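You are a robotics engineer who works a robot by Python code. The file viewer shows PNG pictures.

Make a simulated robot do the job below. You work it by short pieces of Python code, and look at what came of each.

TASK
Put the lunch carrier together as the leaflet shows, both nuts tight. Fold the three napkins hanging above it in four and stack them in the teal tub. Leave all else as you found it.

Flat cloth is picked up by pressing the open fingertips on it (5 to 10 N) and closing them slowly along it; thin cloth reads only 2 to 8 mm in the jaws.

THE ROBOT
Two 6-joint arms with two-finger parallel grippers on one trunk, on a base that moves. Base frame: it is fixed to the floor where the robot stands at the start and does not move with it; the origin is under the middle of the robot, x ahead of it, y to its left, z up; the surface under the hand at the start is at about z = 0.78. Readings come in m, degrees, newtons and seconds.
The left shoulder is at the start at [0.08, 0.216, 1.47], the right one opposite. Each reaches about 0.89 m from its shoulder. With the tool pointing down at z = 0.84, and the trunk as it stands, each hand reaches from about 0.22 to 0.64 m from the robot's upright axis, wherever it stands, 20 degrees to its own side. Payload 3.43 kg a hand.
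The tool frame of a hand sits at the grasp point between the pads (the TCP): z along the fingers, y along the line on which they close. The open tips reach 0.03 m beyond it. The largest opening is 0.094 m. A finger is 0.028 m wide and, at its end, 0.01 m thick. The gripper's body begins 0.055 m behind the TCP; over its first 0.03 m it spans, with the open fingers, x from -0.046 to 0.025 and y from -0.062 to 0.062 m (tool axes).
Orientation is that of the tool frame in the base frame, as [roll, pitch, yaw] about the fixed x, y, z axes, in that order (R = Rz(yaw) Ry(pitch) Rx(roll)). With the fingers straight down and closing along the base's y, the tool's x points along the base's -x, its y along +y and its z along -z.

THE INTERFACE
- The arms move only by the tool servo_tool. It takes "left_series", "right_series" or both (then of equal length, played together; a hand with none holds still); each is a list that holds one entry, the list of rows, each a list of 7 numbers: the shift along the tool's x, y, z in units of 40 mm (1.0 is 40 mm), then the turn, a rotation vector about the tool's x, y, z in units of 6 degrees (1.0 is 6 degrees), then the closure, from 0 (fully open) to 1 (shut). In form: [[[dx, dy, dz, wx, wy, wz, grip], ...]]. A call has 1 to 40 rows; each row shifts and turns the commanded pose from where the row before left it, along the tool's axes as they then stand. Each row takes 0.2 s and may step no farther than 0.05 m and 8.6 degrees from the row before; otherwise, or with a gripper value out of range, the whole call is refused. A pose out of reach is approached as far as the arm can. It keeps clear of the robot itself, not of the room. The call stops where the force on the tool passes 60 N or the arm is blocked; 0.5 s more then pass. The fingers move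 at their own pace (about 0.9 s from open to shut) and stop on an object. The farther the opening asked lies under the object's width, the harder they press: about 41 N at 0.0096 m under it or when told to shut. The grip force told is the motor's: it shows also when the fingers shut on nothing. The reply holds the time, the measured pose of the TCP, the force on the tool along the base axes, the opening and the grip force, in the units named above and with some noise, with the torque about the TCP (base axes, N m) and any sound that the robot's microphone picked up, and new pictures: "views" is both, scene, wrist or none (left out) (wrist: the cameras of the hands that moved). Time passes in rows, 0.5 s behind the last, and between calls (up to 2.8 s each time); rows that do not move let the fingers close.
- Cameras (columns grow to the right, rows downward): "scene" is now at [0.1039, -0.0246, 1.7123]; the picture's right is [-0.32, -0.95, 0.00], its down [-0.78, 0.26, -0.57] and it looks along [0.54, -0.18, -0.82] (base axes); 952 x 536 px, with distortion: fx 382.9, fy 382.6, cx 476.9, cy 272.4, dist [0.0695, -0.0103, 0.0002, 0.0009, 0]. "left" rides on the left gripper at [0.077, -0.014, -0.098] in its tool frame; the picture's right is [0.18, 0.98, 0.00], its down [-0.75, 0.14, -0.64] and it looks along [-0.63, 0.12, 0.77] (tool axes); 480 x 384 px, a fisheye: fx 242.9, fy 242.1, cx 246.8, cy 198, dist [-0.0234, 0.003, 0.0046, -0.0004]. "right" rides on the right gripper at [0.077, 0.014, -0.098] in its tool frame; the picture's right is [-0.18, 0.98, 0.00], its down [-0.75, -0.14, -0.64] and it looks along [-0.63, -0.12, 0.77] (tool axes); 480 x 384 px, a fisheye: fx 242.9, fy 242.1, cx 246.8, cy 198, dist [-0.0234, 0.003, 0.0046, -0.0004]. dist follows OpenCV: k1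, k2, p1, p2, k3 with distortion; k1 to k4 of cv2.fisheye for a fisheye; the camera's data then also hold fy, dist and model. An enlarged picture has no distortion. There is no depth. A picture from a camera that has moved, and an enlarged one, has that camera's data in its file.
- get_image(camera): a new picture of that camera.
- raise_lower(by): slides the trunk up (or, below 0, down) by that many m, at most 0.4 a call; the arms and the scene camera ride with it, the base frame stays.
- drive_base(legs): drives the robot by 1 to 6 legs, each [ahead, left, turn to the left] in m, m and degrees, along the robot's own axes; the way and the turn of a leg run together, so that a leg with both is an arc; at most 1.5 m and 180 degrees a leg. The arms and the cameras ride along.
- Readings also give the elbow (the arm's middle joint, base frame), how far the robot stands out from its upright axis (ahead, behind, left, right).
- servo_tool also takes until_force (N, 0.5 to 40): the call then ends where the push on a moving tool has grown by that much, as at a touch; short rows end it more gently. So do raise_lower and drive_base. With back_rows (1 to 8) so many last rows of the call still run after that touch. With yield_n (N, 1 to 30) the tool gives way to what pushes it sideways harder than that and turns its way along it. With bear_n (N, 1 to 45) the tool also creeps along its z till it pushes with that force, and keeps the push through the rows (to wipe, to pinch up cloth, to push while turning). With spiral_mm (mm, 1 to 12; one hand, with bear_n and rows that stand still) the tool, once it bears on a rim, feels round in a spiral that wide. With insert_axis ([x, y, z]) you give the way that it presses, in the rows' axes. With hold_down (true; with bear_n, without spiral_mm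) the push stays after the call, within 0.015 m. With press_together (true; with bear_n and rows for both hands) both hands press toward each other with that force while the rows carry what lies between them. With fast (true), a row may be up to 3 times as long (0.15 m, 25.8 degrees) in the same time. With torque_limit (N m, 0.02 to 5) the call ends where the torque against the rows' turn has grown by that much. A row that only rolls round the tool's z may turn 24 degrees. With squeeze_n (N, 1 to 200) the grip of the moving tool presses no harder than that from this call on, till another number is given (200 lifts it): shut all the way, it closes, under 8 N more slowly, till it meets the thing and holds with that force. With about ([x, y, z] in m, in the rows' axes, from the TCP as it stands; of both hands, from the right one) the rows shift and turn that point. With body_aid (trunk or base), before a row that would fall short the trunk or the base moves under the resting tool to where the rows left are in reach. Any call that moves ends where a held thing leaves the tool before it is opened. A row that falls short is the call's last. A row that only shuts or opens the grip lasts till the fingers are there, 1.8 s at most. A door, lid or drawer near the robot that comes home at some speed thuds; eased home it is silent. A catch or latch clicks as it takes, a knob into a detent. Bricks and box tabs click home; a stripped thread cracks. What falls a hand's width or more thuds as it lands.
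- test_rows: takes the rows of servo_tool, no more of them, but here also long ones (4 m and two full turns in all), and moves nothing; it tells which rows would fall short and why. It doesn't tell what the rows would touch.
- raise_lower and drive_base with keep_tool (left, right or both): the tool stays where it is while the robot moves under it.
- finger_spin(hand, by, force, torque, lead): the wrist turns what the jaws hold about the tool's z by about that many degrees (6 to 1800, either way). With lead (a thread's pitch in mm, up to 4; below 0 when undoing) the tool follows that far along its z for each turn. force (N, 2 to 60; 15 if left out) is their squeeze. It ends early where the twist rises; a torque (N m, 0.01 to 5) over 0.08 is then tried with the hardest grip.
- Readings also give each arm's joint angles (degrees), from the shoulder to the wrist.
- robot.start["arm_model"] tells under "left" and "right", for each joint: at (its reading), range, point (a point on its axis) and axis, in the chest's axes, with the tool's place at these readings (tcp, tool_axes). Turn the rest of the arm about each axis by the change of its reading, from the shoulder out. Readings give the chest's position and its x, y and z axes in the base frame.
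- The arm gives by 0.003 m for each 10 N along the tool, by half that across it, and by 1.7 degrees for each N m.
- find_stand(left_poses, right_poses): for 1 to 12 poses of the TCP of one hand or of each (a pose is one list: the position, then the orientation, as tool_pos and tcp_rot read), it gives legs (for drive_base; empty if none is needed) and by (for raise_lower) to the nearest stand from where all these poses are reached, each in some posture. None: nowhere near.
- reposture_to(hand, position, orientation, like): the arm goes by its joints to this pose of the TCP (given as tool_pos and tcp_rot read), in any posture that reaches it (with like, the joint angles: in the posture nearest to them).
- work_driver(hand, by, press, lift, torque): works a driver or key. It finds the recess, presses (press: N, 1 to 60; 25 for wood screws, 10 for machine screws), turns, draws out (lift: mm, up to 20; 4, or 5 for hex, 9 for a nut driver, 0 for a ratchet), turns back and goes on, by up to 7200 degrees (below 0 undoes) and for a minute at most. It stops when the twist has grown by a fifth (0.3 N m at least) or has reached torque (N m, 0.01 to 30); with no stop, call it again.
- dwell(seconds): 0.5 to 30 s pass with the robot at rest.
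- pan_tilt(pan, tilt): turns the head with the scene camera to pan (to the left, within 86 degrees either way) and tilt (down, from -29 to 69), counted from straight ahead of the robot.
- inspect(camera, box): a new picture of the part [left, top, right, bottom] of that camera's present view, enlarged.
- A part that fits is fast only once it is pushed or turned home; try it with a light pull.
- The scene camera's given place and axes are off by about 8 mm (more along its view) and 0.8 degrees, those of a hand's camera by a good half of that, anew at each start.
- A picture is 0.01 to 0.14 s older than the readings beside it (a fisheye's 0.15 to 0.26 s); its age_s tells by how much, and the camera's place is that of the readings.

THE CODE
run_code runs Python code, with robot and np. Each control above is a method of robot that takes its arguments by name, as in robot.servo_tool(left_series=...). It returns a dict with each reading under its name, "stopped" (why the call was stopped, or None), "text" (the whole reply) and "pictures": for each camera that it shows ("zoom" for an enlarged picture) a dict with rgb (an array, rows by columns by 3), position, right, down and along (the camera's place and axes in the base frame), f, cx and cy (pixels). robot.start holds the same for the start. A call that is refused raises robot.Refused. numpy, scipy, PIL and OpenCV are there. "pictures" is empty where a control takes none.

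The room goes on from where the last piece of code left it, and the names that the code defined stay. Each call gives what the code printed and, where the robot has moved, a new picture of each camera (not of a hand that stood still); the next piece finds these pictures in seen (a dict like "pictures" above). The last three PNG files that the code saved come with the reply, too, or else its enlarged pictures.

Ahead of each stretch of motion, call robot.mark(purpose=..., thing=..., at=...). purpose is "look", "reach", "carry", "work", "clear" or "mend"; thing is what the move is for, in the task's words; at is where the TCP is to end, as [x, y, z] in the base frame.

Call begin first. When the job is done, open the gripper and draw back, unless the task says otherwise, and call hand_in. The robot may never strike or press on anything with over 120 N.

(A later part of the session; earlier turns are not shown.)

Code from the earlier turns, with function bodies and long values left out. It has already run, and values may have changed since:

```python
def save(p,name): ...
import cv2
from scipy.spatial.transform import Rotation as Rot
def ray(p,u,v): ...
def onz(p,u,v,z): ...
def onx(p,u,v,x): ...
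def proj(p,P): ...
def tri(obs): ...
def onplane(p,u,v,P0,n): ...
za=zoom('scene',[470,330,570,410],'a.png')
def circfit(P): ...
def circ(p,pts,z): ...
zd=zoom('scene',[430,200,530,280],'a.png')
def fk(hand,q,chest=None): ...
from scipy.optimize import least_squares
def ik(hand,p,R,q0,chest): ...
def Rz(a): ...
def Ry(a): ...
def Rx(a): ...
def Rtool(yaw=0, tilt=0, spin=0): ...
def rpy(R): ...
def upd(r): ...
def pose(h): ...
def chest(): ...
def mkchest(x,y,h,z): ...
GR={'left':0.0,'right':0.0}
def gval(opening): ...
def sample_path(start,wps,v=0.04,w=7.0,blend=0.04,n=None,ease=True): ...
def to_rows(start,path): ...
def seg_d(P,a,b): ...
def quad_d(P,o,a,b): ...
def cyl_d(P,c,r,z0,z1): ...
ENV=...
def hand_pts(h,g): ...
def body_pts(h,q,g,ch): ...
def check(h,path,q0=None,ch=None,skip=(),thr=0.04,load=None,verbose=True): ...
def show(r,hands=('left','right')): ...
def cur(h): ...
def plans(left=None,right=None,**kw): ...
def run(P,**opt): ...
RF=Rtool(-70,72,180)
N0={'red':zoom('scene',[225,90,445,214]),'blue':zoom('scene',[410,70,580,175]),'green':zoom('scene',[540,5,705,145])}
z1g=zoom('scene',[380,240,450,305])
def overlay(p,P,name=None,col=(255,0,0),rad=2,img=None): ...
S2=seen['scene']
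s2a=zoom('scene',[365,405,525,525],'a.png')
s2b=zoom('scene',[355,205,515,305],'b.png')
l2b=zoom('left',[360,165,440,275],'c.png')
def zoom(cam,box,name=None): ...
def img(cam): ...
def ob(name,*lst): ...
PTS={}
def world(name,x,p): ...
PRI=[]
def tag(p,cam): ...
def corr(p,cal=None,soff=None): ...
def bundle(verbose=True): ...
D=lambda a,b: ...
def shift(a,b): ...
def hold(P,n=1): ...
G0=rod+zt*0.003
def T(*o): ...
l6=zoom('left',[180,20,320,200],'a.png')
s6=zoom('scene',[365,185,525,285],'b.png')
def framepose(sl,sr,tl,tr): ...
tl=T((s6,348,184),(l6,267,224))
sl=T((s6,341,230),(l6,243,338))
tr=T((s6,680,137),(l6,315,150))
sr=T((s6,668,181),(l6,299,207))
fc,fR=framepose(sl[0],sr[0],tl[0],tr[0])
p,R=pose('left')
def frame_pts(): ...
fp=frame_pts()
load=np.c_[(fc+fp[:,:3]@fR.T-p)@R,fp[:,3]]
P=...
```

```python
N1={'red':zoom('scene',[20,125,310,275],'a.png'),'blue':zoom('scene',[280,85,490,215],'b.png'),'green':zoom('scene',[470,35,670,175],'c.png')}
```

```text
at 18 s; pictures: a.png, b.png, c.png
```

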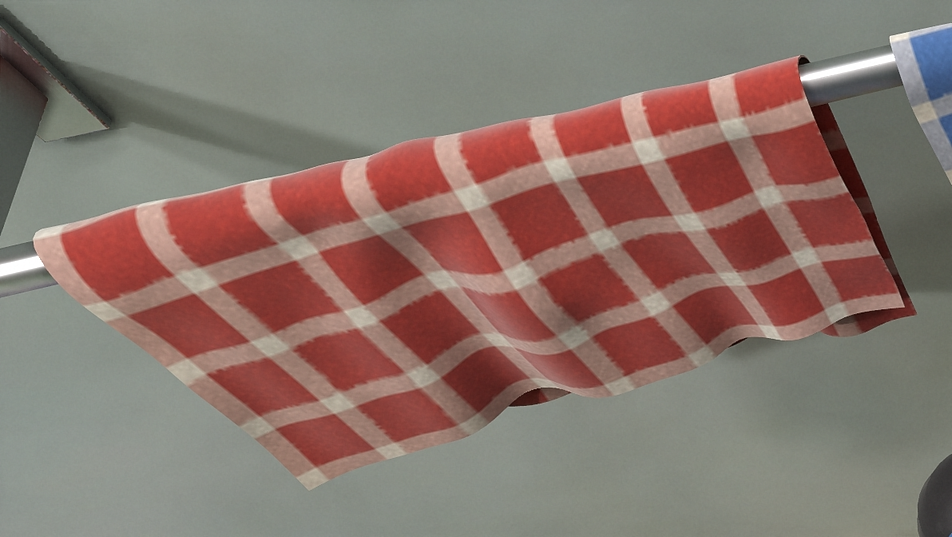

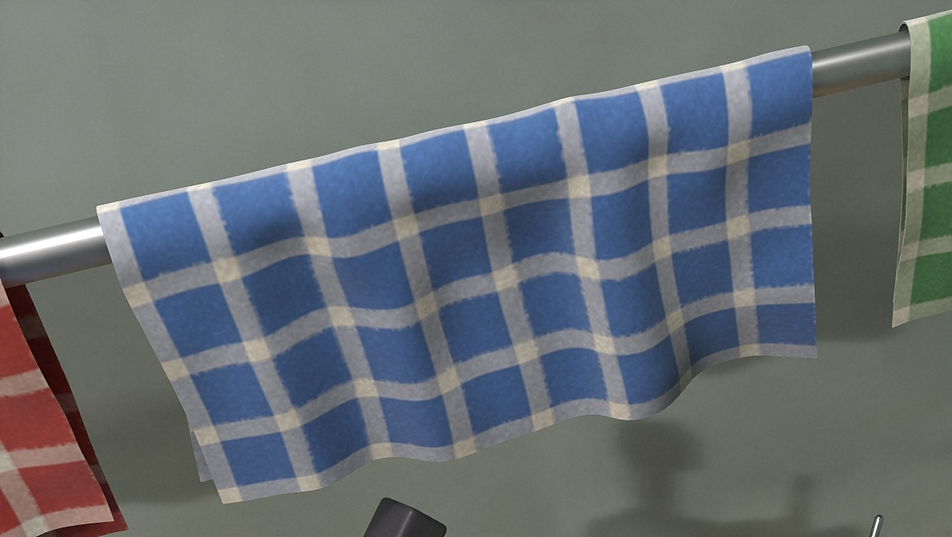

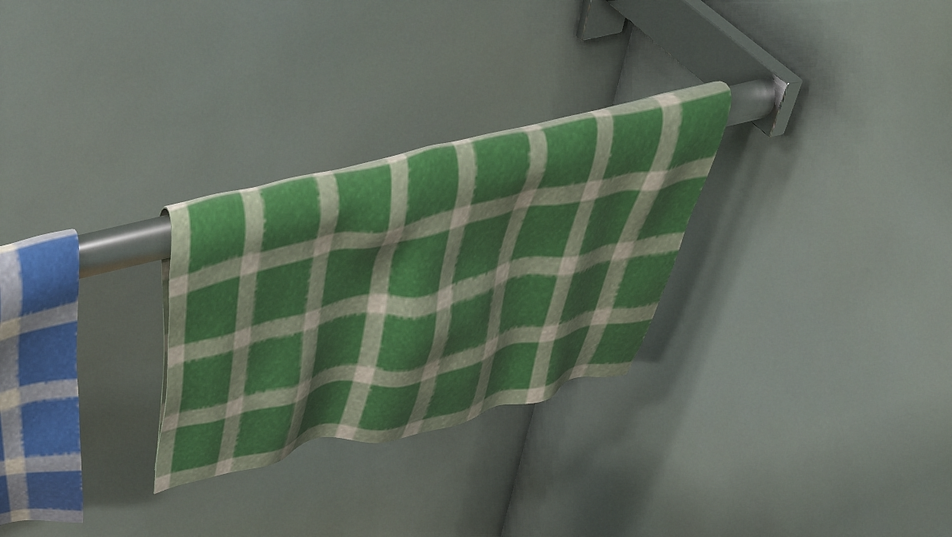

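```python
pairs={'red':dict(BL=((332,493),(309,489)),BR=((840,338),(904,306)),backR=((830,353),(917,314)),c1=((245,311),(108,311)),c8=((759,161),(735,129)),mid=((544,216),(472,196)),m4=((584,353),(573,336))),
'blue':dict(BL=((185,496),(224,503)),BR=((727,367),(817,358)),backL=((161,476),(200,481)),c1=((171,282),(136,295)),c8=((697,156),(738,150)),b6=((547,413),(620,411))),
'green':dict(BL=((231,495),(155,493)),BR=((588,408),(629,375)),c1=((277,327),(178,286)),c8=((626,249),(652,181)),b3=((377,449),(351,434)),b7=((518,423),(537,395)),brk=((722,214),(782,135)))}
NP={}
for c,d in pairs.items():
    for k,(a,b) in d.items():
        NP[c,k]=T((N0[c],*a),(N1[c],*b)); print(c,k,NP[c,k])
# rail axis from the silhouettes
def plane_of(p,pts):
    q=corr(p); o=q['position']; ds=np.array([ray(q,*x)[1] for x in pts]); n=np.linalg.svd(ds)[2][-1]; return o,n
def railplane(views):
    ds=[]
    for p,a,b in views:
        q=corr(p); d=ray(q,*a)[1]+ray(q,*b)[1]; ds.append(d/np.linalg.norm(d)); o=q['position']
    return o,np.linalg.svd(np.array(ds))[2][-1]
oA,nA=railplane([(N0['red'],(170,254),(178,293)),(N0['blue'],(105,215),(110,261)),(N0['blue'],(810,53),(810,96)),(N0['green'],(700,173),(700,205))])
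oB,nB=railplane([(N1['red'],(10,246),(20,291)),(N1['red'],(845,52),(852,98)),(N1['blue'],(855,42),(858,88)),(N1['green'],(750,81),(753,120))])
rd=np.cross(nA,nB); rd/=np.linalg.norm(rd)*np.sign(rd[1])
r0=np.linalg.solve(np.array([nA,nB,[0,1,0]]),[nA@oA,nB@oB,0]); print('rail',r0,rd)
q=corr(N1['blue']); a=ray(q,855,42)[1]; b=ray(q,858,88)[1]; Pm=r0+rd*(-0.44); print('rail dia',np.linalg.norm(np.cross(a,b))*np.linalg.norm(Pm-q['position']))
```

```text
red BL (array([0.7629, 0.1298, 1.1254]), 0.3)
red BR (array([ 0.7719, -0.1221,  1.1385]), 0.3)
red backR (array([ 0.796 , -0.1194,  1.1101]), 0.3)
red c1 (array([0.7678, 0.1274, 1.2286]), 0.2)
red c8 (array([ 0.7712, -0.099 ,  1.2452]), 0.0)
red mid (array([ 0.7702, -0.0031,  1.2416]), 0.1)
red m4 (array([ 0.7616, -0.0016,  1.1733]), 0.1)
blue BL (array([ 0.7781, -0.1619,  1.1275]), 0.1)
blue BR (array([ 0.7787, -0.414 ,  1.1276]), 0.0)
blue backL (array([ 0.7897, -0.155 ,  1.1312]), 0.0)
blue c1 (array([ 0.7758, -0.1654,  1.2314]), 0.1)
blue c8 (array([ 0.7816, -0.3868,  1.233 ]), 0.1)
blue b6 (array([ 0.7737, -0.3253,  1.1297]), 0.3)
green BL (array([ 0.7828, -0.4505,  1.1308]), 0.1)
green BR (array([ 0.7981, -0.7113,  1.12  ]), 0.1)
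green c1 (array([ 0.7814, -0.4586,  1.2354]), 0.0)
green c8 (array([ 0.7816, -0.6771,  1.237 ]), 0.2)
green b3 (array([ 0.7908, -0.5528,  1.1318]), 0.6)
green b7 (array([ 0.795 , -0.6566,  1.1239]), 0.0)
green brk (array([ 0.7955, -0.7513,  1.2365]), 0.3)
rail [0.8097 0.     1.2288] [ 0.0009  0.9997 -0.0241]
rail dia 0.016312343406351824
at 18 s; pictures: none, as the robot has not moved
```

```python
ENV['napkins']=lambda P:np.minimum(quad_d(P,(0.776,0.13,1.255),(0.776,0.13,1.135),(0.793,-0.71,1.255))-0.011,seg_d(P,(0.796,-0.12,1.112),(0.785,0.0,1.125)))
ENV['rail']=lambda P:seg_d(P,(0.778,0.18,1.25),(0.795,-0.755,1.25))-0.012
RF2=Rtool(-52,72,180)
P=plans(left=[((0.772,-0.275,0.998),RF,1.0,0.015),((0.738,-0.13,1.033),RF,1.0,0.025),((0.69,0.02,1.04),RF,1.0,0.025),((0.597,0.064,1.02),RF2,1.0,0.025)])
check('left',P['left'],load=load,thr=0.05)
robot.mark(purpose='carry',thing='lunch carrier frame',at=[0.583,0.11,0.92])
r=run(hold(P,2))
l7=zoom('left',[180,20,320,200],'a.png'); 
uv=proj(corr(img('scene')),[[0.61,0.02,0.97]])[0]; s7=zoom('scene',[uv[0]-100,uv[1]-55,uv[0]+100,uv[1]+65],'b.png')
```

```text
left n 21 ikerr 0.0mm 0.0deg @1 jump 5 qend [43, -1, 0, 112, 75, -101, 108] {'table': (0.011, 'load', 0), 'leaflet': (0.043, 'hand', 3), 'napkins': (0.001, 'hand', 3), 'green': (0.027, 'load', 17), 'blue': (0.048, 'load', 20), 'dish1': (0.028, 'load', 0), 'prop': (0.044, 'load', 5)}
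t 22.3 stopped None
  left [0.5965, 0.0641, 1.0195] [179.8, -72.0, -52.0] F [0.2, -0.8, -6.1] T [0.35, 0.03, 0.12] gap 0.0132 40.7
  | left joints allow a turn about the tool's z of: [280.0, -60.0]
at 22 s; pictures: scene, left, a.png, b.png
```

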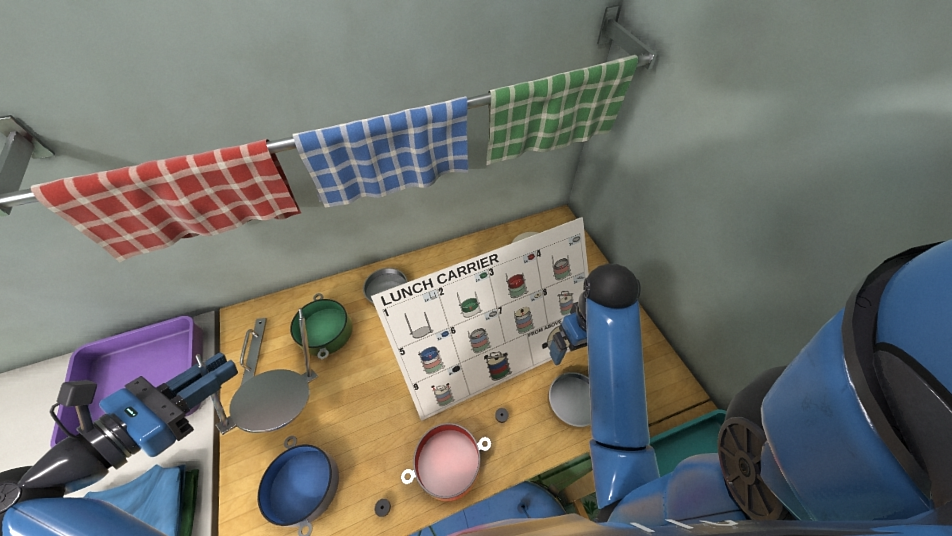

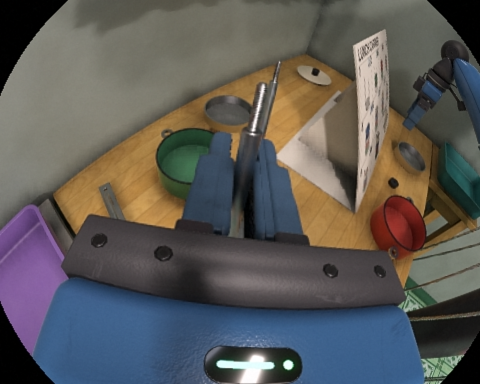

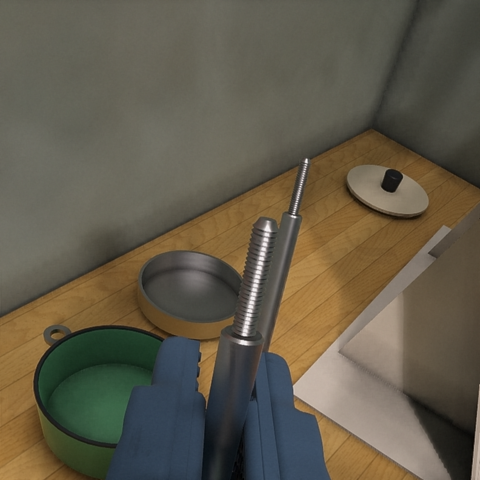

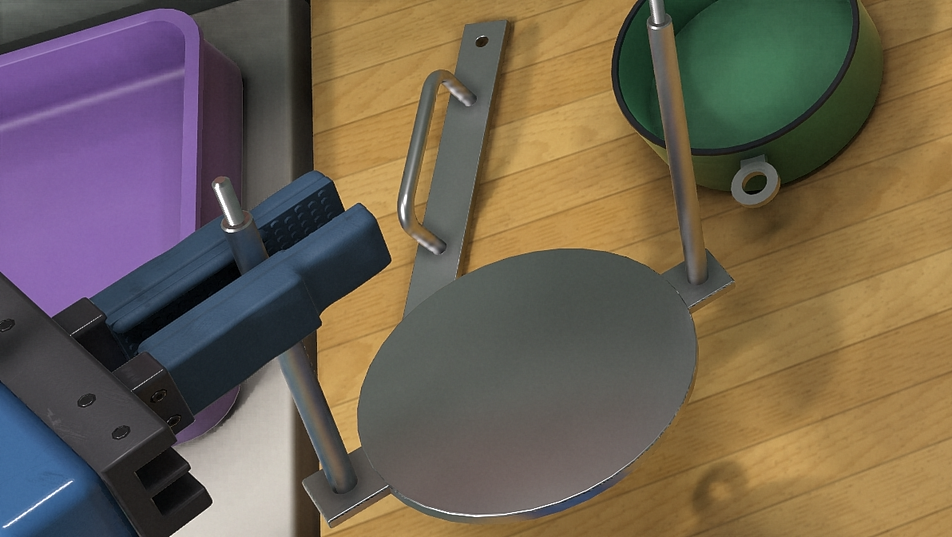

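```python
tl=T((s7,221,180),(l7,267,220)); sl=T((s7,236,220),(l7,242,336)); sr=T((s7,659,20),(l7,292,214))
print(tl,sl,sr)
def fitframe(obs,x0=None):
    M={'tl':(-0.074,0,0.194),'tr':(0.074,0,0.194),'sl':(-0.074,0,0.172),'sr':(0.074,0,0.172),'fl':(-0.074,0,0.007),'fr':(0.074,0,0.007)}
    def f(x):
        R=Rot.from_rotvec(x[3:]).as_matrix(); return np.concatenate([(proj(corr(p),x[:3]+R@M[k])[0]-(u,v))/np.hypot(1,p['f']*0.0004/np.linalg.norm(x[:3]-p['position'])) for k,p,u,v in obs])
    s=least_squares(f,x0,x_scale=0.001); print('res',np.round(s.fun,1)); return s.x[:3],Rot.from_rotvec(s.x[3:]).as_matrix()
fc,fR=fitframe([('tl',s7,221,180),('tl',l7,267,220),('sl',s7,236,220),('sl',l7,242,336),('sr',s7,659,20),('sr',l7,292,214),('tr',l7,306.5,159),('fl',s7,343,483),('fr',s7,698,275)],np.r_[0.6,0.04,0.86,Rot.from_matrix(Rz(-65)@Ry(18)).as_rotvec()])
print(fc,fR,'tilt',np.degrees(np.arccos(fR[2,2])))
p,R=pose('left')
ax=np.cross(fR[:,2],[0,0,1]); ang=np.arcsin(np.linalg.norm(ax)); ax/=np.linalg.norm(ax); Q=Rot.from_rotvec(ax*ang).as_matrix()
fR_end=Q@fR; fc_end=np.array([0.605,0.04,0.78]); print('end heading',np.degrees(np.arctan2(fR_end[1,0],fR_end[0,0])))
tab=np.array([0.084,0,0]); tabW=fc_end+fR_end@tab
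def tool_at(s,dz=0):
    Qs=Rot.from_rotvec(ax*ang*s).as_matrix(); fRs=Qs@fR; fcs=tabW-fRs@tab+[0,0,dz]
    return fcs+Qs@(p-fc),Qs@R
load=np.c_[(fc+fp[:,:3]@fR.T-p)@R,fp[:,3]]
wp=[(*tool_at(0,0.012),1.0,0.02),(*tool_at(0.1,0.001),1.0,0.008)]+[(*tool_at(s,0.0),1.0,0.012) for s in (0.4,0.7,0.92)]+[(*tool_at(1,0.0),1.0,0.005)]
P=plans(left=wp,w=3.5,blend=0.005); print(tool_at(0)[0],tool_at(1)[0],rpy(tool_at(1)[1]))
check('left',P['left'],load=load,thr=0.05); 
print(robot.test_rows(left_series=[to_rows(cur('left'),P['left'])])['text'])
print('purple',[onz(corr(S2),u,v,0.84) for u,v in [(196,316),(202,405),(55,448)]])
```

```text
(array([0.6057, 0.0514, 1.0689]), 0.4) (array([0.6014, 0.0575, 1.0488]), 0.0) (array([ 0.6643, -0.0671,  1.0003]), 0.2)
res [-1.3 -1.5  0.5 -0.1  0.4  0.2  0.1  1.   0.7 -0.1 -0.1  1.3 -0.4 -1.1
  0.3 -0.6 -0.3  0.5]
[0.5979 0.0409 0.8621] [[ 0.4255  0.8818  0.2035]
 [-0.8425  0.4681 -0.2665]
 [-0.3302 -0.0581  0.9421]] tilt 19.591207961517508
end heading -62.60549152768834
[0.6065 0.0594 0.9652] [0.5722 0.1043 0.9218] [  7.3364 -88.396  120.4303]
left n 12 ikerr 0.0mm 0.0deg @9 jump 4 qend [52, 2, 0, 78, 89, -105, 80] {'table': (-0.002, 'load', 5), 'green': (0.04, 'load', 3), 'blue': (0.033, 'load', 11)}
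every row is in reach
purple [array([0.8523, 0.1933, 0.84  ]), array([0.6428, 0.1702, 0.84  ]), array([0.6517, 0.3967, 0.84  ])]
at 22 s; pictures: scene
```

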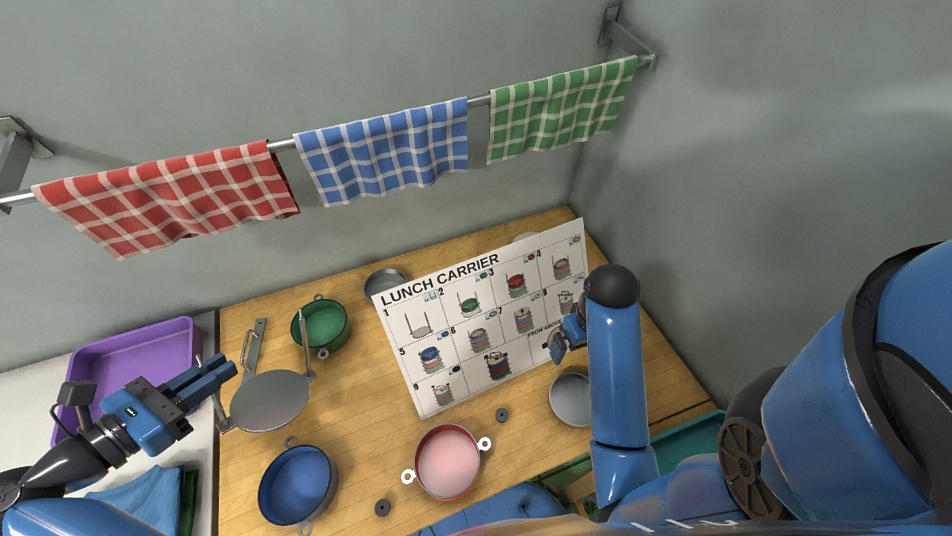

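```python
wp=[(*tool_at(0,0.012),1.0,0.02),(*tool_at(0.1,0.002),1.0,0.008)]+[(*tool_at(s,0.001),1.0,0.012) for s in (0.4,0.7,0.92)]+[(*tool_at(1,-0.001),1.0,0.004)]
P=plans(left=wp,w=3.0,blend=0.005)
robot.mark(purpose='carry',thing='lunch carrier frame',at=tool_at(1)[0].tolist())
r=run(hold(P,2))
l8=zoom('left',[180,20,320,200],'a.png'); s8=zoom('scene',[180,300,370,450],'b.png')
```

```text
t 25.3 stopped None
  left [0.5704, 0.106, 0.9236] [-0.8, -87.5, 128.8] F [-2.6, 2.5, 4.7] T [-0.04, -0.02, 0.15] gap 0.0132 41.0
  | left joints allow a turn about the tool's z of: [250.0, -90.0]
at 25 s; pictures: scene, left, a.png, b.png
```

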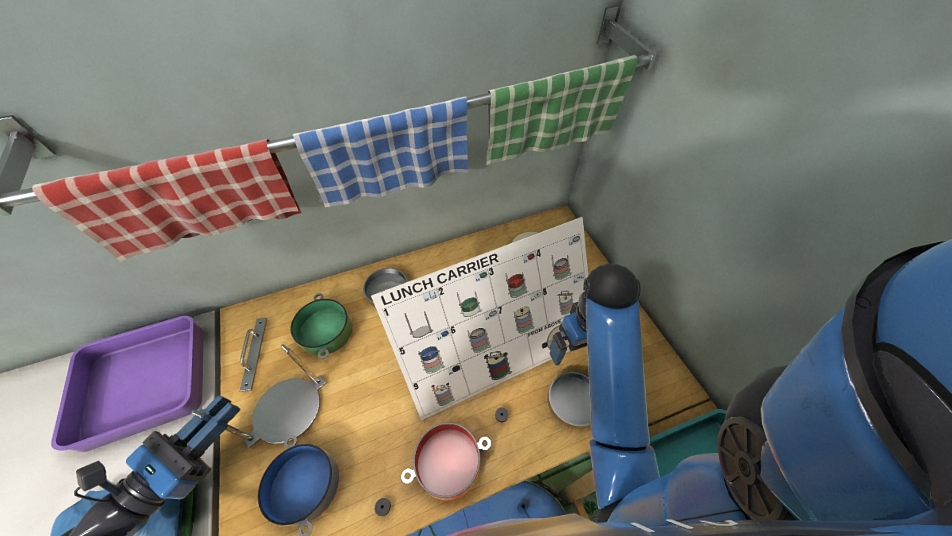

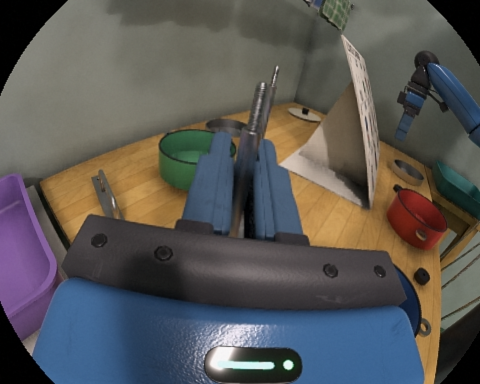

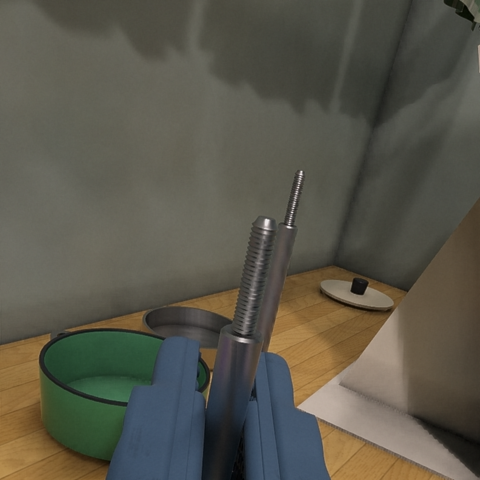

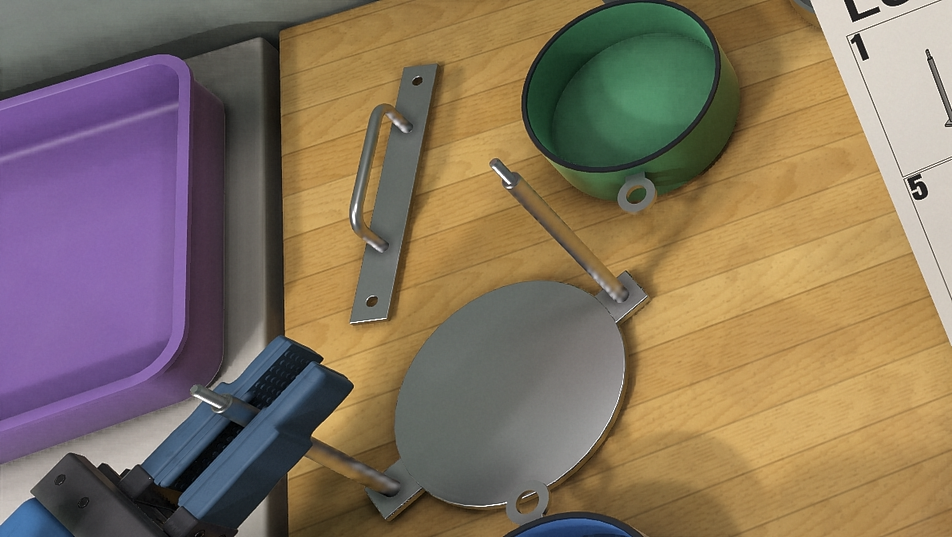

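```python
fc,fR=fitframe([('tl',s8,195,390),('tl',l8,265,219),('sl',l8,241,335),('sr',s8,511,181),('sr',l8,287,224),('tr',l8,301,171),('tr',s8,494,162),('fl',s8,391,487),('fr',s8,621,295)],np.r_[0.6,0.04,0.78,Rot.from_matrix(Rz(-62)).as_rotvec()])
print(fc,'tilt',np.degrees(np.arccos(fR[2,2])),'heading',np.degrees(np.arctan2(fR[1,0],fR[0,0])))
def fitrim(obs,x0,fix_r=None):
    def f(x):
        res=[]
        for p,pts in obs:
            q=corr(p)
            for u,v in pts:
                W=onz(q,u,v,x[2]); o,d=ray(q,u,v); res.append((np.hypot(*(W[:2]-x[:2]))-(fix_r or x[3]))*1000*abs(d[2])**0.5)
        return res
    s=least_squares(f,x0,x_scale=0.001); print('rim',s.x,'res',np.round(s.fun,1)); return s.x
fitrim([(z1g,[(269,250),(626,215),(460,90),(425,385),(310,152),(580,120),(320,350),(565,335)]),(s8,[(521,103),(721,55),(600,174),(648,-1),(690,136),(545,150)]),(l7,[(34,378),(100,325),(70,437),(110,448)]),(l8,[(39,358),(100,327),(80,398),(125,406),(212,376)])],[0.756,-0.047,0.83,0.061])
fitrim([(za,[(343,215),(505,65),(689,240),(530,394)]),(s2a,[(330,265),(495,85),(636,245),(480,421),(380,135),(590,365)]),(l2b,[(120,190),(190,128),(372,305),(310,372),(180,295),(300,180)])],[0.396,-0.237,0.83,0.061])
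fitrim([(zd,[(212,292),(330,191),(340,381),(250,362),(430,345),(255,214),(410,211)]),(s2b,[(90,445),(220,336),(326,412),(130,373),(290,358)]),(l7,[(137,283),(185,251),(200,323),(150,305)])],[0.82,-0.2,0.805,0.055])
```

```text
res [-2.2 -2.   0.8  0.1 -0.1  1.3  0.4 -1.5  1.1  2.2  0.7 -0.7 -0.4 -1.4
 -0.3  0.3 -0.  -0.4]
[0.6025 0.0446 0.7803] tilt 0.8953234545357777 heading -62.22706004010238
rim [ 0.755  -0.0483  0.8274  0.0609] res [-0.6 -1.1 -0.3  0.2  0.3  1.3 -0.4 -1.3 -0.3 -0.2  0.8 -1.7  1.2 -2.3
  0.1  0.1  1.1  0.6 -0.1  2.   1.5 -0.1  0.2]
rim [ 0.3969 -0.2365  0.8284  0.0599] res [ 0.2 -0.   0.1 -0.  -0.2  0.1  0.1  0.  -0.4 -0.5  1.2 -0.3 -0.2  1.5
 -1.6 -0. ]
rim [ 0.8201 -0.2037  0.8002  0.0544] res [-0.8  1.  -0.4  0.7  1.3  0.9  0.8 -0.1  0.2 -0.6 -0.7 -1.4  0.3 -0.8
 -0.7  0.2]
at 25 s; pictures: none, as the robot has not moved
```

```python
FC=np.array([0.6025,0.0446,0.78]); FH=-62.3
def rods(): 
    e=Rz(FH)[:,0]*0.074; return FC-e,FC+e
def up(p,z): return np.array([p[0],p[1],z],float)
ENV['rods']=lambda P:np.minimum(*[seg_d(P,up(c,0.78),up(c,0.974))-0.0045 for c in rods()])
ENV['purple']=lambda P:quad_d(P,(0.64,0.17,0.85),(0.86,0.19,0.85),(0.65,0.42,0.85))
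ENV['green']=lambda P:cyl_d(P,(0.755,-0.048),0.06,0.78,0.828)
gc=np.array([0.7555,-0.0478,0]); gh=88.1
GG=up(gc+Rz(gh)[:,0]*0.0585,0.828+0.007); RG=Rtool(0,0,gh-90)
p,R=pose('left')
wp=[(p-R[:,2]*0.002,R,gval(0.035),0.001),(p-R[:,2]*0.05+[0,0,0.005],R,None,0.025),((0.555,0.175,1.01),Rtool(-40,65,140),None),((0.68,0.10,1.02),Rtool(-10,35,50),None),((0.745,0.025,0.93),Rtool(0,12,5),None),(GG+[0,0,0.04],RG,gval(0.03),0.025)]
P=plans(left=wp,blend=0.03)
qs=check('left',P['left'][5:],thr=0.04); print(np.round(qs[::3]))
```

```text
left n 27 ikerr 0.0mm 0.0deg @25 jump 9 qend [3, 29, 0, 69, 0, -98, -5] {'napkins': (0.0, 'fore', 25), 'green': (0.017, 'hand', 26), 'rods': (0.013, 'hand', 25)}
[[  60.    4.    0.   84.   85. -111.   78.]
 [  60.    3.    0.   99.   77. -109.   72.]
 [  57.    2.    0.  111.   67. -106.   65.]
 [  49.    5.    0.  115.   56. -106.   54.]
 [  39.    6.    0.  118.   42. -104.   44.]
 [  28.    8.    0.  120.   28. -101.   33.]
 [  19.   11.    0.  116.   15.  -99.   21.]
 [  10.   16.    0.  102.    7. -100.    9.]
 [   4.   24.    0.   83.    1. -100.   -2.]]
at 25 s; pictures: none, as the robot has not moved
```

```python
wp=[(p-R[:,2]*0.002,R,gval(0.035),0.001),(p-R[:,2]*0.05+[0,0,0.005],R,None,0.025),((0.56,0.19,1.0),Rtool(-40,65,140),None),((0.68,0.15,1.0),Rtool(-10,32,50),None),((0.745,0.085,0.885),Rtool(0,8,5),None),(GG+[0,0,0.04],RG,gval(0.03),0.025)]
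P=plans(left=wp,blend=0.03)
qs=check('left',P['left'][6:],thr=0.04)
print(robot.test_rows(left_series=[to_rows(cur('left'),P['left'])])['text'])
```

```text
left n 27 ikerr 0.0mm 0.0deg @0 jump 9 qend [3, 29, 0, 69, 0, -98, -5] {'napkins': (0.005, 'fore', 26), 'green': (0.017, 'hand', 26), 'handle': (0.036, 'hand', 23), 'rods': (0.016, 'hand', 26)}
every row is in reach
at 25 s; pictures: scene
```

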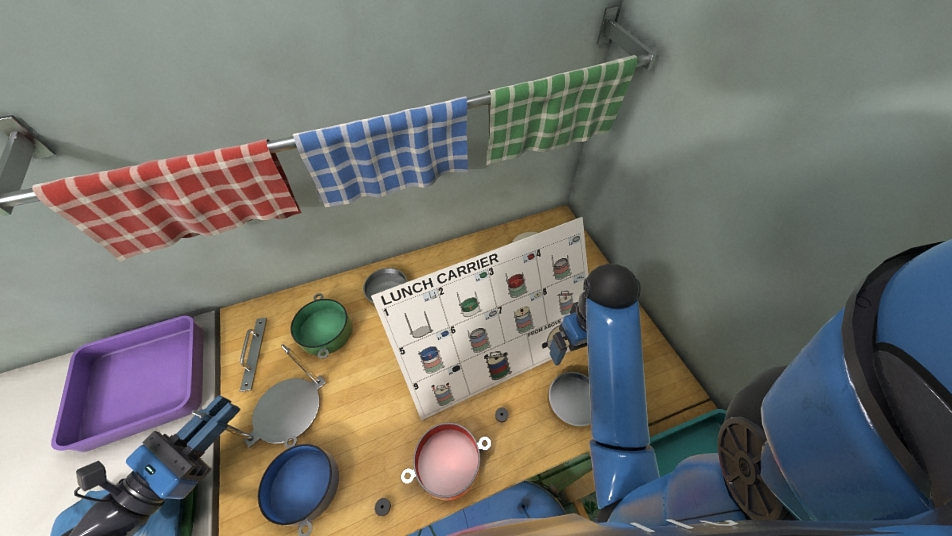

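```python
def letgo(h,opening,wps,**kw):
    p,R=pose(h); g=gval(opening)
    return {h:[(p,R,g)]+sample_path((p,R,g),wps,**kw)}
robot.mark(purpose='clear',thing='lunch carrier frame',at=(p-R[:,2]*0.05).tolist())
r=run({'left':[(p,R,gval(0.035))]})
robot.mark(purpose='reach',thing='green bowl',at=GG.tolist())
wp[-1]=(GG+[0,0,0.036],RG,gval(0.03),0.025)
P=plans(left=wp[1:],blend=0.03); r=run(hold(P,2))
l9=zoom('left',[60,0,330,230],'a.png'); s9=zoom('scene',[180,300,370,450],'b.png')
```

```text
t 26.6 stopped None
  left [0.5705, 0.1054, 0.9233] [4.1, -87.4, 124.0] F [0.3, -0.8, 2.3] T [0.1, 0.31, 0.14] gap 0.0351 0.1
  | left joints allow a turn about the tool's z of: [250.0, -90.0]
t 33.9 stopped None
  left [0.759, 0.0093, 0.8655] [179.2, -0.5, 178.1] F [0.5, -1.0, 0.3] T [0.15, 0.13, -0.03] gap 0.0311 0.0
  | left joints allow a turn about the tool's z of: [160.0, -170.0]
at 34 s; pictures: scene, left, a.png, b.png
```

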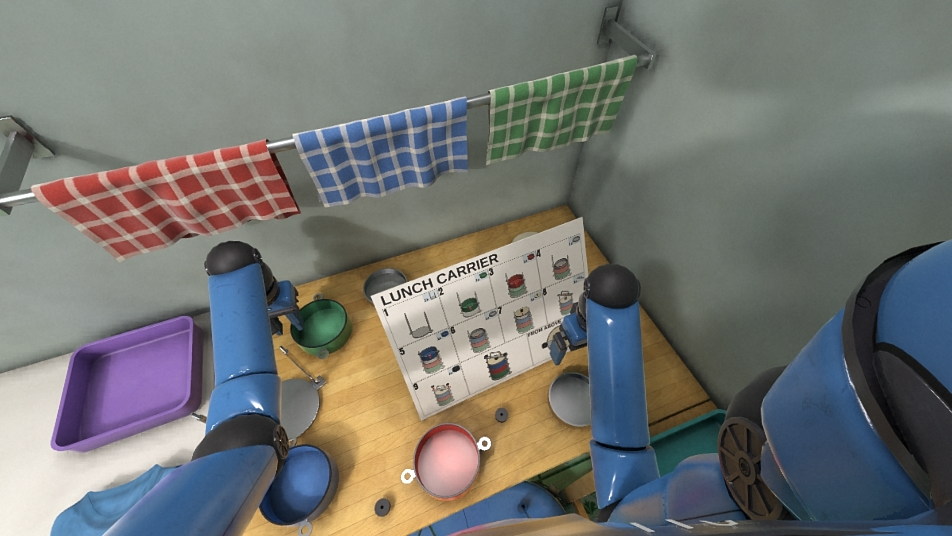

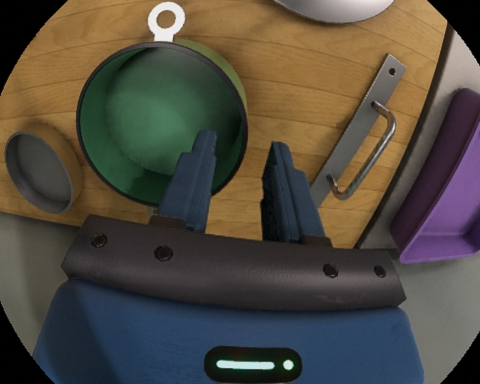

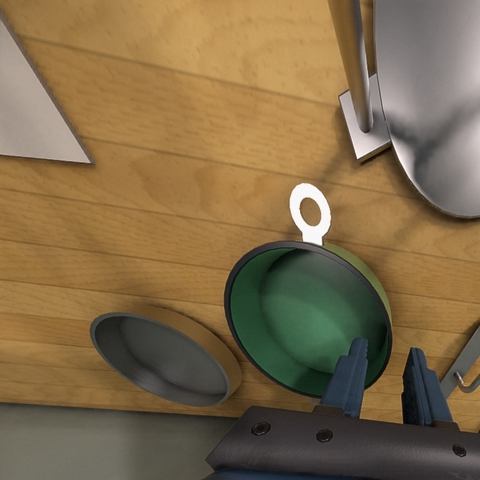

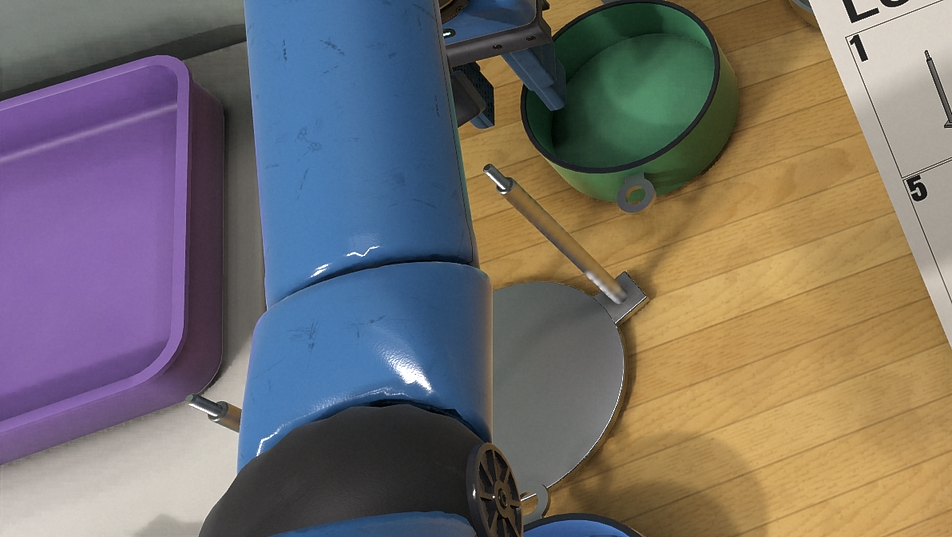

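```python
def zat(cam,P,half=30,name=None,base=None):
    b=base or img(cam); u,v=proj(corr(b),P)[0]; H,W=b['rgb'].shape[:2]
    hw=half*(1.77 if cam=='scene' else 1); u=np.clip(u,hw,W-hw); v=np.clip(v,half,H-half)
    return zoom(cam,[u-hw,v-half,u+hw,v+half],name)
def tiles(items,name,size=240,scale=1,cols=4):
    """items: (pic,P). Crops round the predicted point; a green cross marks the prediction. Prints crop origins."""
    out=[]
    for i,(p,P) in enumerate(items):
        u,v=proj(corr(p),P)[0]; h=size/2/scale; u0,v0=int(round(u-h)),int(round(v-h))
        M=np.array([[scale,0,-u0*scale],[0,scale,-v0*scale]],float)
        im=cv2.warpAffine(p['rgb'],M,(size,size),flags=cv2.INTER_CUBIC); c=((u-u0)*scale,(v-v0)*scale)
        cv2.drawMarker(im,(int(round(c[0])),int(round(c[1]))),(0,255,0),cv2.MARKER_CROSS,7,1); cv2.putText(im,str(i),(3,14),0,0.5,(255,255,0),1)
        out.append(im); TILE[i]=(p,u0,v0,scale,(i%cols)*size,(i//cols)*size)
    while len(out)%cols and len(out)>cols: out.append(np.zeros_like(out[0]))
    save(np.vstack([np.hstack(out[k:k+cols]) for k in range(0,len(out),cols)]),name)
TILE={}
def tp(i,U,V,s=1.0):
    p,u0,v0,sc,X,Y=TILE[i]; return (p,u0+(U-X)/sc,v0+(V-Y)/sc,s)
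bl=img('left'); bs=img('scene'); rl,rr=rods()
it=[(zat('left',P,25,base=bl),P) for P in (PTS['grNear'],PTS['hNear'])]+[(zat('scene',P,25,base=bs),P) for P in (PTS['grNear'],up(rr,0.974),up(rr,0.952),up(rr,0.787),up(rl,0.974),up(rl,0.952))]
tiles(it,'a.png')
```

```text
at 34 s; pictures: a.png
```

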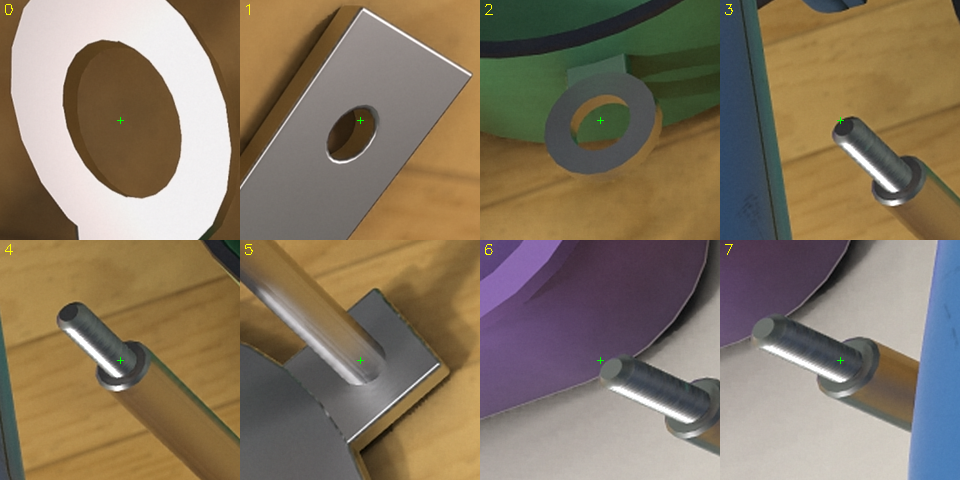

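```python
ob('grNear',tp(0,122.5,119,2),tp(2,600,122,1.5)); ob('hNear',tp(1,352,134,2))
ob('tipR2',tp(3,845,127,1.5)); ob('shR2',tp(4,120,365,2)); ob('footR2',tp(5,366,368,3),(l9,366,126,2)); ob('tipL2',tp(6,612,375,1.5)); ob('shL2',tp(7,847,366,2))
for k,c,z in(('tipR2',rr,.974),('shR2',rr,.952),('footR2',rr,.787),('tipL2',rl,.974),('shL2',rl,.952)): PTS[k]=up(c,z)
def rodprior(P):
    r=[]
    for s in'LR':
        r+=list((P['tip%s2'%s][:2]-P['sh%s2'%s][:2])/0.0002)+[(P['tip%s2'%s][2]-P['tip'+s][2])/0.0004,(P['sh%s2'%s][2]-P['sh'+s][2])/0.0004]+list((P['tip'+s][:2]-P['sh'+s][:2])/0.0003)
    r+=list((P['footR2'][:2]-P['shR2'][:2])/0.0004)+[(P['footR2'][2]-P['footR'][2])/0.001,(np.linalg.norm(P['shL2']-P['shR2'])-np.linalg.norm(P['shL']-P['shR']))/0.0002]
    return r
PRI.append(rodprior); sd=bundle()
for n in ('tipL2','tipR2','shL2','shR2','footR2','grNear','grFar','hNear','redL','redR','blFar','blNear'): print(n,PTS[n],np.round(sd[n]*1000,1))
CMD={h:pose(h) for h in('left','right')}
def cur(h): return (CMD[h][0],CMD[h][1],GR[h])
def rebase(*hs):
    for h in hs or('left','right'): CMD[h]=pose(h)
def run(P,**opt):
    N=len(next(iter(P.values())))
    for a in range(0,N,40):
        rows={h:to_rows(cur(h),p[a:a+40]) for h,p in P.items()}
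        r=upd(robot.servo_tool(**{h+'_series':[x] for h,x in rows.items()},**opt))
        show(r,tuple(rows))
        for h,p in P.items():
            e=p[a:a+40][-1]; GR[h]=e[2]; CMD[h]=(e[0],e[1]); m=pose(h)
            print('   meas-cmd',h,np.round((m[0]-e[0])*1000,1),np.round(np.degrees(Rot.from_matrix(m[1]@e[1].T).as_rotvec()),2))
            if r['stopped'] or 'bear_n' in opt or 'yield_n' in opt: CMD[h]=m
        if r['stopped']: break
    return r
def bodymove(fn,**kw):
    c0,R0_=chest(); r=upd(fn(**kw)); c1,R1_=chest(); Q=R1_@R0_.T; keep=kw.get('keep_tool')
    for h in CMD:
        if keep in(h,'both'): CMD[h]=pose(h)
        else: CMD[h]=(c1+Q@(CMD[h][0]-c0),Q@CMD[h][1])
    show(r); print('  chest',r['chest position'],r['robot x, y, heading'],[np.round((pose(h)[0]-CMD[h][0])*1000,1) for h in CMD]); return r
gc=(PTS['grNear']+PTS['grFar'])/2; e=PTS['grFar']-PTS['grNear']; gh=np.degrees(np.arctan2(e[1],e[0]))+90
GG=up(gc+Rz(gh)[:,0]*0.0578,0.835); RG=Rtool(0,0,gh-90); print(GG,gh)
P=plans(left=[(GG+[0,0,0.02],RG,None,0.012),(GG,RG,None,0.015)],blend=0.005); P['left']+=[(GG,RG,1.0)]
r=run(P)
```

```text
scene [-4.1  3.7 13.9] [0.16 0.15 1.12] sd [2.5 2.3 2.3] [0.13 0.14 0.12]
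left [2.9 3.3 1.7] [-0.09  0.28  0.06] sd [0.5 0.4 1.5] [0.06 0.1  0.12]
right [-1.3  0.8 -5.5] [-0.09 -0.   -0.02] sd [2.1 1.9 2.5] [0.3  0.29 0.28]
stands {0: (array([0.2, 1.5]), np.float64(-0.03))}
rms 0.4667669502307971 []
tipL2 [0.5659 0.1109 0.9744] [1.  1.  1.3]
tipR2 [ 0.636  -0.0197  0.9743] [0.9 0.8 1.4]
shL2 [0.566  0.1109 0.9529] [1.  1.  1.3]
shR2 [ 0.6361 -0.0197  0.9528] [0.9 0.7 1.4]
footR2 [ 0.6362 -0.0197  0.7855] [0.9 0.8 1.8]
grNear [ 0.6803 -0.045   0.8207] [1.  0.6 1.7]
grFar [ 0.8283 -0.0502  0.8207] [1.4 0.7 1.7]
hNear [0.6841 0.1223 0.784 ] [1.  0.9 1.7]
redL [ 0.394  -0.1617  0.8184] [1.  0.9 1.6]
redR [ 0.3978 -0.3099  0.8184] [1.2 1.1 1.6]
blFar [0.5247 0.0302 0.8182] [1.3 1.  2.2]
blNear [0.3774 0.0142 0.8182] [1.2 1.2 2.2]
[0.7563 0.0102 0.835 ] 87.95889248860453
t 35.7 stopped None
  left [0.7566, 0.0106, 0.8347] [179.9, -0.2, 177.6] F [0.4, -1.8, 2.4] T [0.28, 0.1, 0.14] gap 0.0048 40.6
  | left joints allow a turn about the tool's z of: [160.0, -170.0]
   meas-cmd left [ 0.3  0.4 -0.3] [ 0.11  0.2  -0.36]
at 36 s; pictures: scene, left
```

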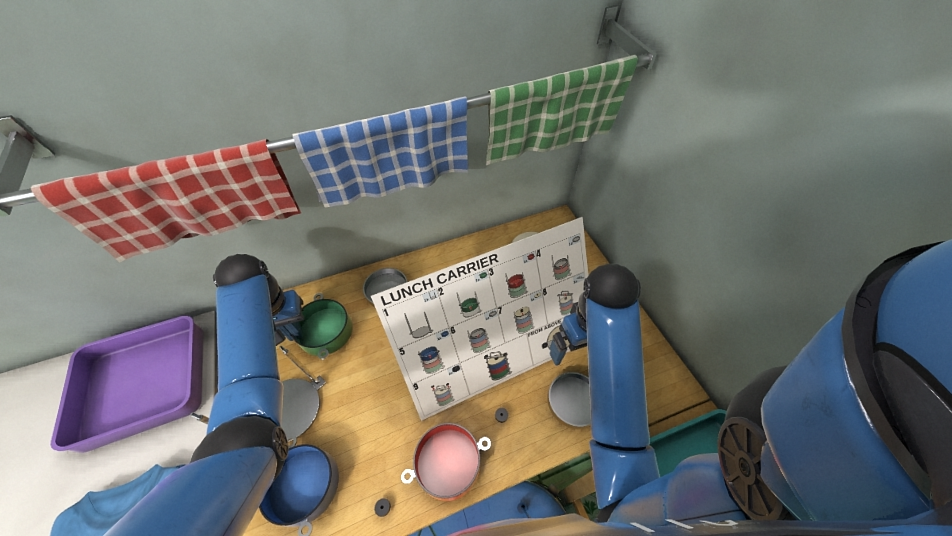

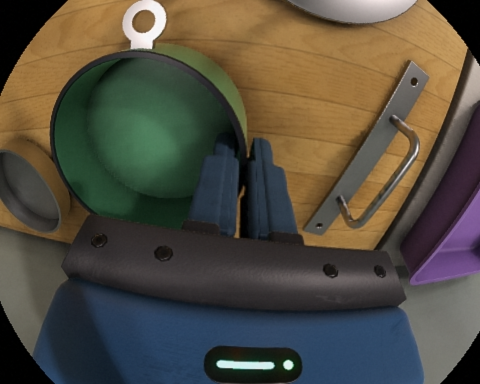

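```python
def setframe(a,b):
    global FC,FH
    FC=up((np.array(a)+b)/2,0.78); FH=np.degrees(np.arctan2(b[1]-a[1],b[0]-a[0]))
setframe(PTS['tipL2'],PTS['tipR2']); print(FC,FH)
def bowlpose(c,gh,z,sp=-90): return up(np.array([c[0],c[1],0])+Rz(gh)[:,0]*0.0578,z),Rtool(0,0,gh+sp)
def bowl_load(sy=-1):
    a=np.linspace(0,2*np.pi,20,endpoint=False)
    return np.array([(0.06*np.cos(t),sy*0.0578+0.06*np.sin(t),z,0.001) for t in a for z in(0.007,0.03,0.055)]+[(s*0.074,sy*0.0578,0.016,0.011) for s in(-1,1)])
GH=FH+90; side=FC+Rz(GH)[:,0]*0.04
wp=[(*bowlpose((0.752,-0.044),87,0.866),1.0,0.02),(*bowlpose((0.728,0.005),60,0.872),1.0,0.025),(*bowlpose((0.68,0.05),36,0.878),1.0,0.025),(*bowlpose(side,GH,0.89),1.0,0.025)]
P=plans(left=wp,blend=0.02)
qs=check('left',P['left'],load=bowl_load(),skip=('green',),thr=0.04)
ch=chest(); ch2=(ch[0]+[0,0,0.115],ch[1])
check('left',[(*bowlpose(side,GH,1.005),1),(*bowlpose(FC,GH,1.005),1),(*bowlpose(FC,GH,0.9),1),(*bowlpose(FC,GH,0.842),1)],q0=qs[-1],ch=ch2,skip=('green',),thr=0.06);
```

```text
[0.601  0.0456 0.78  ] -61.77589129605254
left n 12 ikerr 0.0mm 0.0deg @10 jump 8 qend [13, 19, 0, 87, 0, -106, -75] {'table': (0.009, 'load', 0), 'napkins': (0.009, 'fore', 5), 'handle': (0.013, 'load', 9), 'rods': (0.014, 'hand', 0)}
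left n 4 ikerr 0.0mm 0.0deg @2 jump 19 qend [12, 15, 0, 64, 0, -79, -74] {'table': (0.032, 'hand', 3), 'rail': (0.046, 'fore', 0), 'napkins': (0.009, 'hand', 0), 'handle': (0.056, 'hand', 3), 'rods': (0.018, 'hand', 3)}
at 36 s; pictures: none, as the robot has not moved
```

```python
side=FC+Rz(GH)[:,0]*0.028
wp[-1]=(*bowlpose(side,GH,0.885),1.0,0.025)
P=plans(left=wp,blend=0.02); check('left',P['left'],load=bowl_load(),skip=('green',),thr=0.04)
robot.mark(purpose='carry',thing='green bowl',at=bowlpose(FC,GH,0.842)[0].tolist())
r=run(P)
r=bodymove(robot.raise_lower,by=0.12)
P=plans(left=[(*bowlpose(FC,GH,1.005),1.0,0.015)]); r=run(hold(P,2))
bl=img('left'); bs=img('scene'); rl,rr=rods()
a1=zat('left',up(rl,0.98),40,'a.png',bl); a2=zat('scene',up(rr,0.98),25,'b.png',bs)
```

```text
left n 12 ikerr 0.0mm 0.0deg @10 jump 8 qend [13, 17, 0, 89, 0, -107, -75] {'table': (0.009, 'load', 0), 'napkins': (0.009, 'fore', 5), 'handle': (0.014, 'load', 8), 'rods': (0.011, 'load', 10)}
t 38.5 stopped None
  left [0.6756, 0.0866, 0.8857] [179.7, 0.1, 118.2] F [0.1, -0.8, -1.5] T [0.29, 0.01, -0.03] gap 0.0048 40.7
  | left joints allow a turn about the tool's z of: [90.0, -240.0]
   meas-cmd left [-1.   0.5  0.7] [ 0.05 -0.31 -0.02]
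t 40.4 stopped None
  left [0.6765, 0.0861, 1.0041] [179.9, 0.1, 118.3] F [-0.4, -0.6, -0.8] T [0.21, -0.16, 0.07] gap 0.0048 41.2
  right [0.4886, -0.5423, 1.0193] [-180.0, 0.0, 180.0] F [1.0, -1.8, 0.3] T [0.29, 0.03, 0.08] gap 0.0939 0.1
  chest [0.1493, -0.2311, 1.4902] [0.1485, -0.2282, -0.2] [array([-0.3, -0.2, -1.2]), array([-0. ,  0.3, -0.9])]
t 41.5 stopped None
  left [0.6523, 0.0736, 1.0049] [-179.7, 0.1, 118.3] F [0.4, -0.8, -1.4] T [0.22, 0.0, 0.15] gap 0.0048 41.1
  | left joints allow a turn about the tool's z of: [90.0, -240.0]
   meas-cmd left [ 0.4  0.7 -0.1] [-0.23  0.22  0.08]
at 42 s; pictures: scene, right, left, a.png, b.png
```

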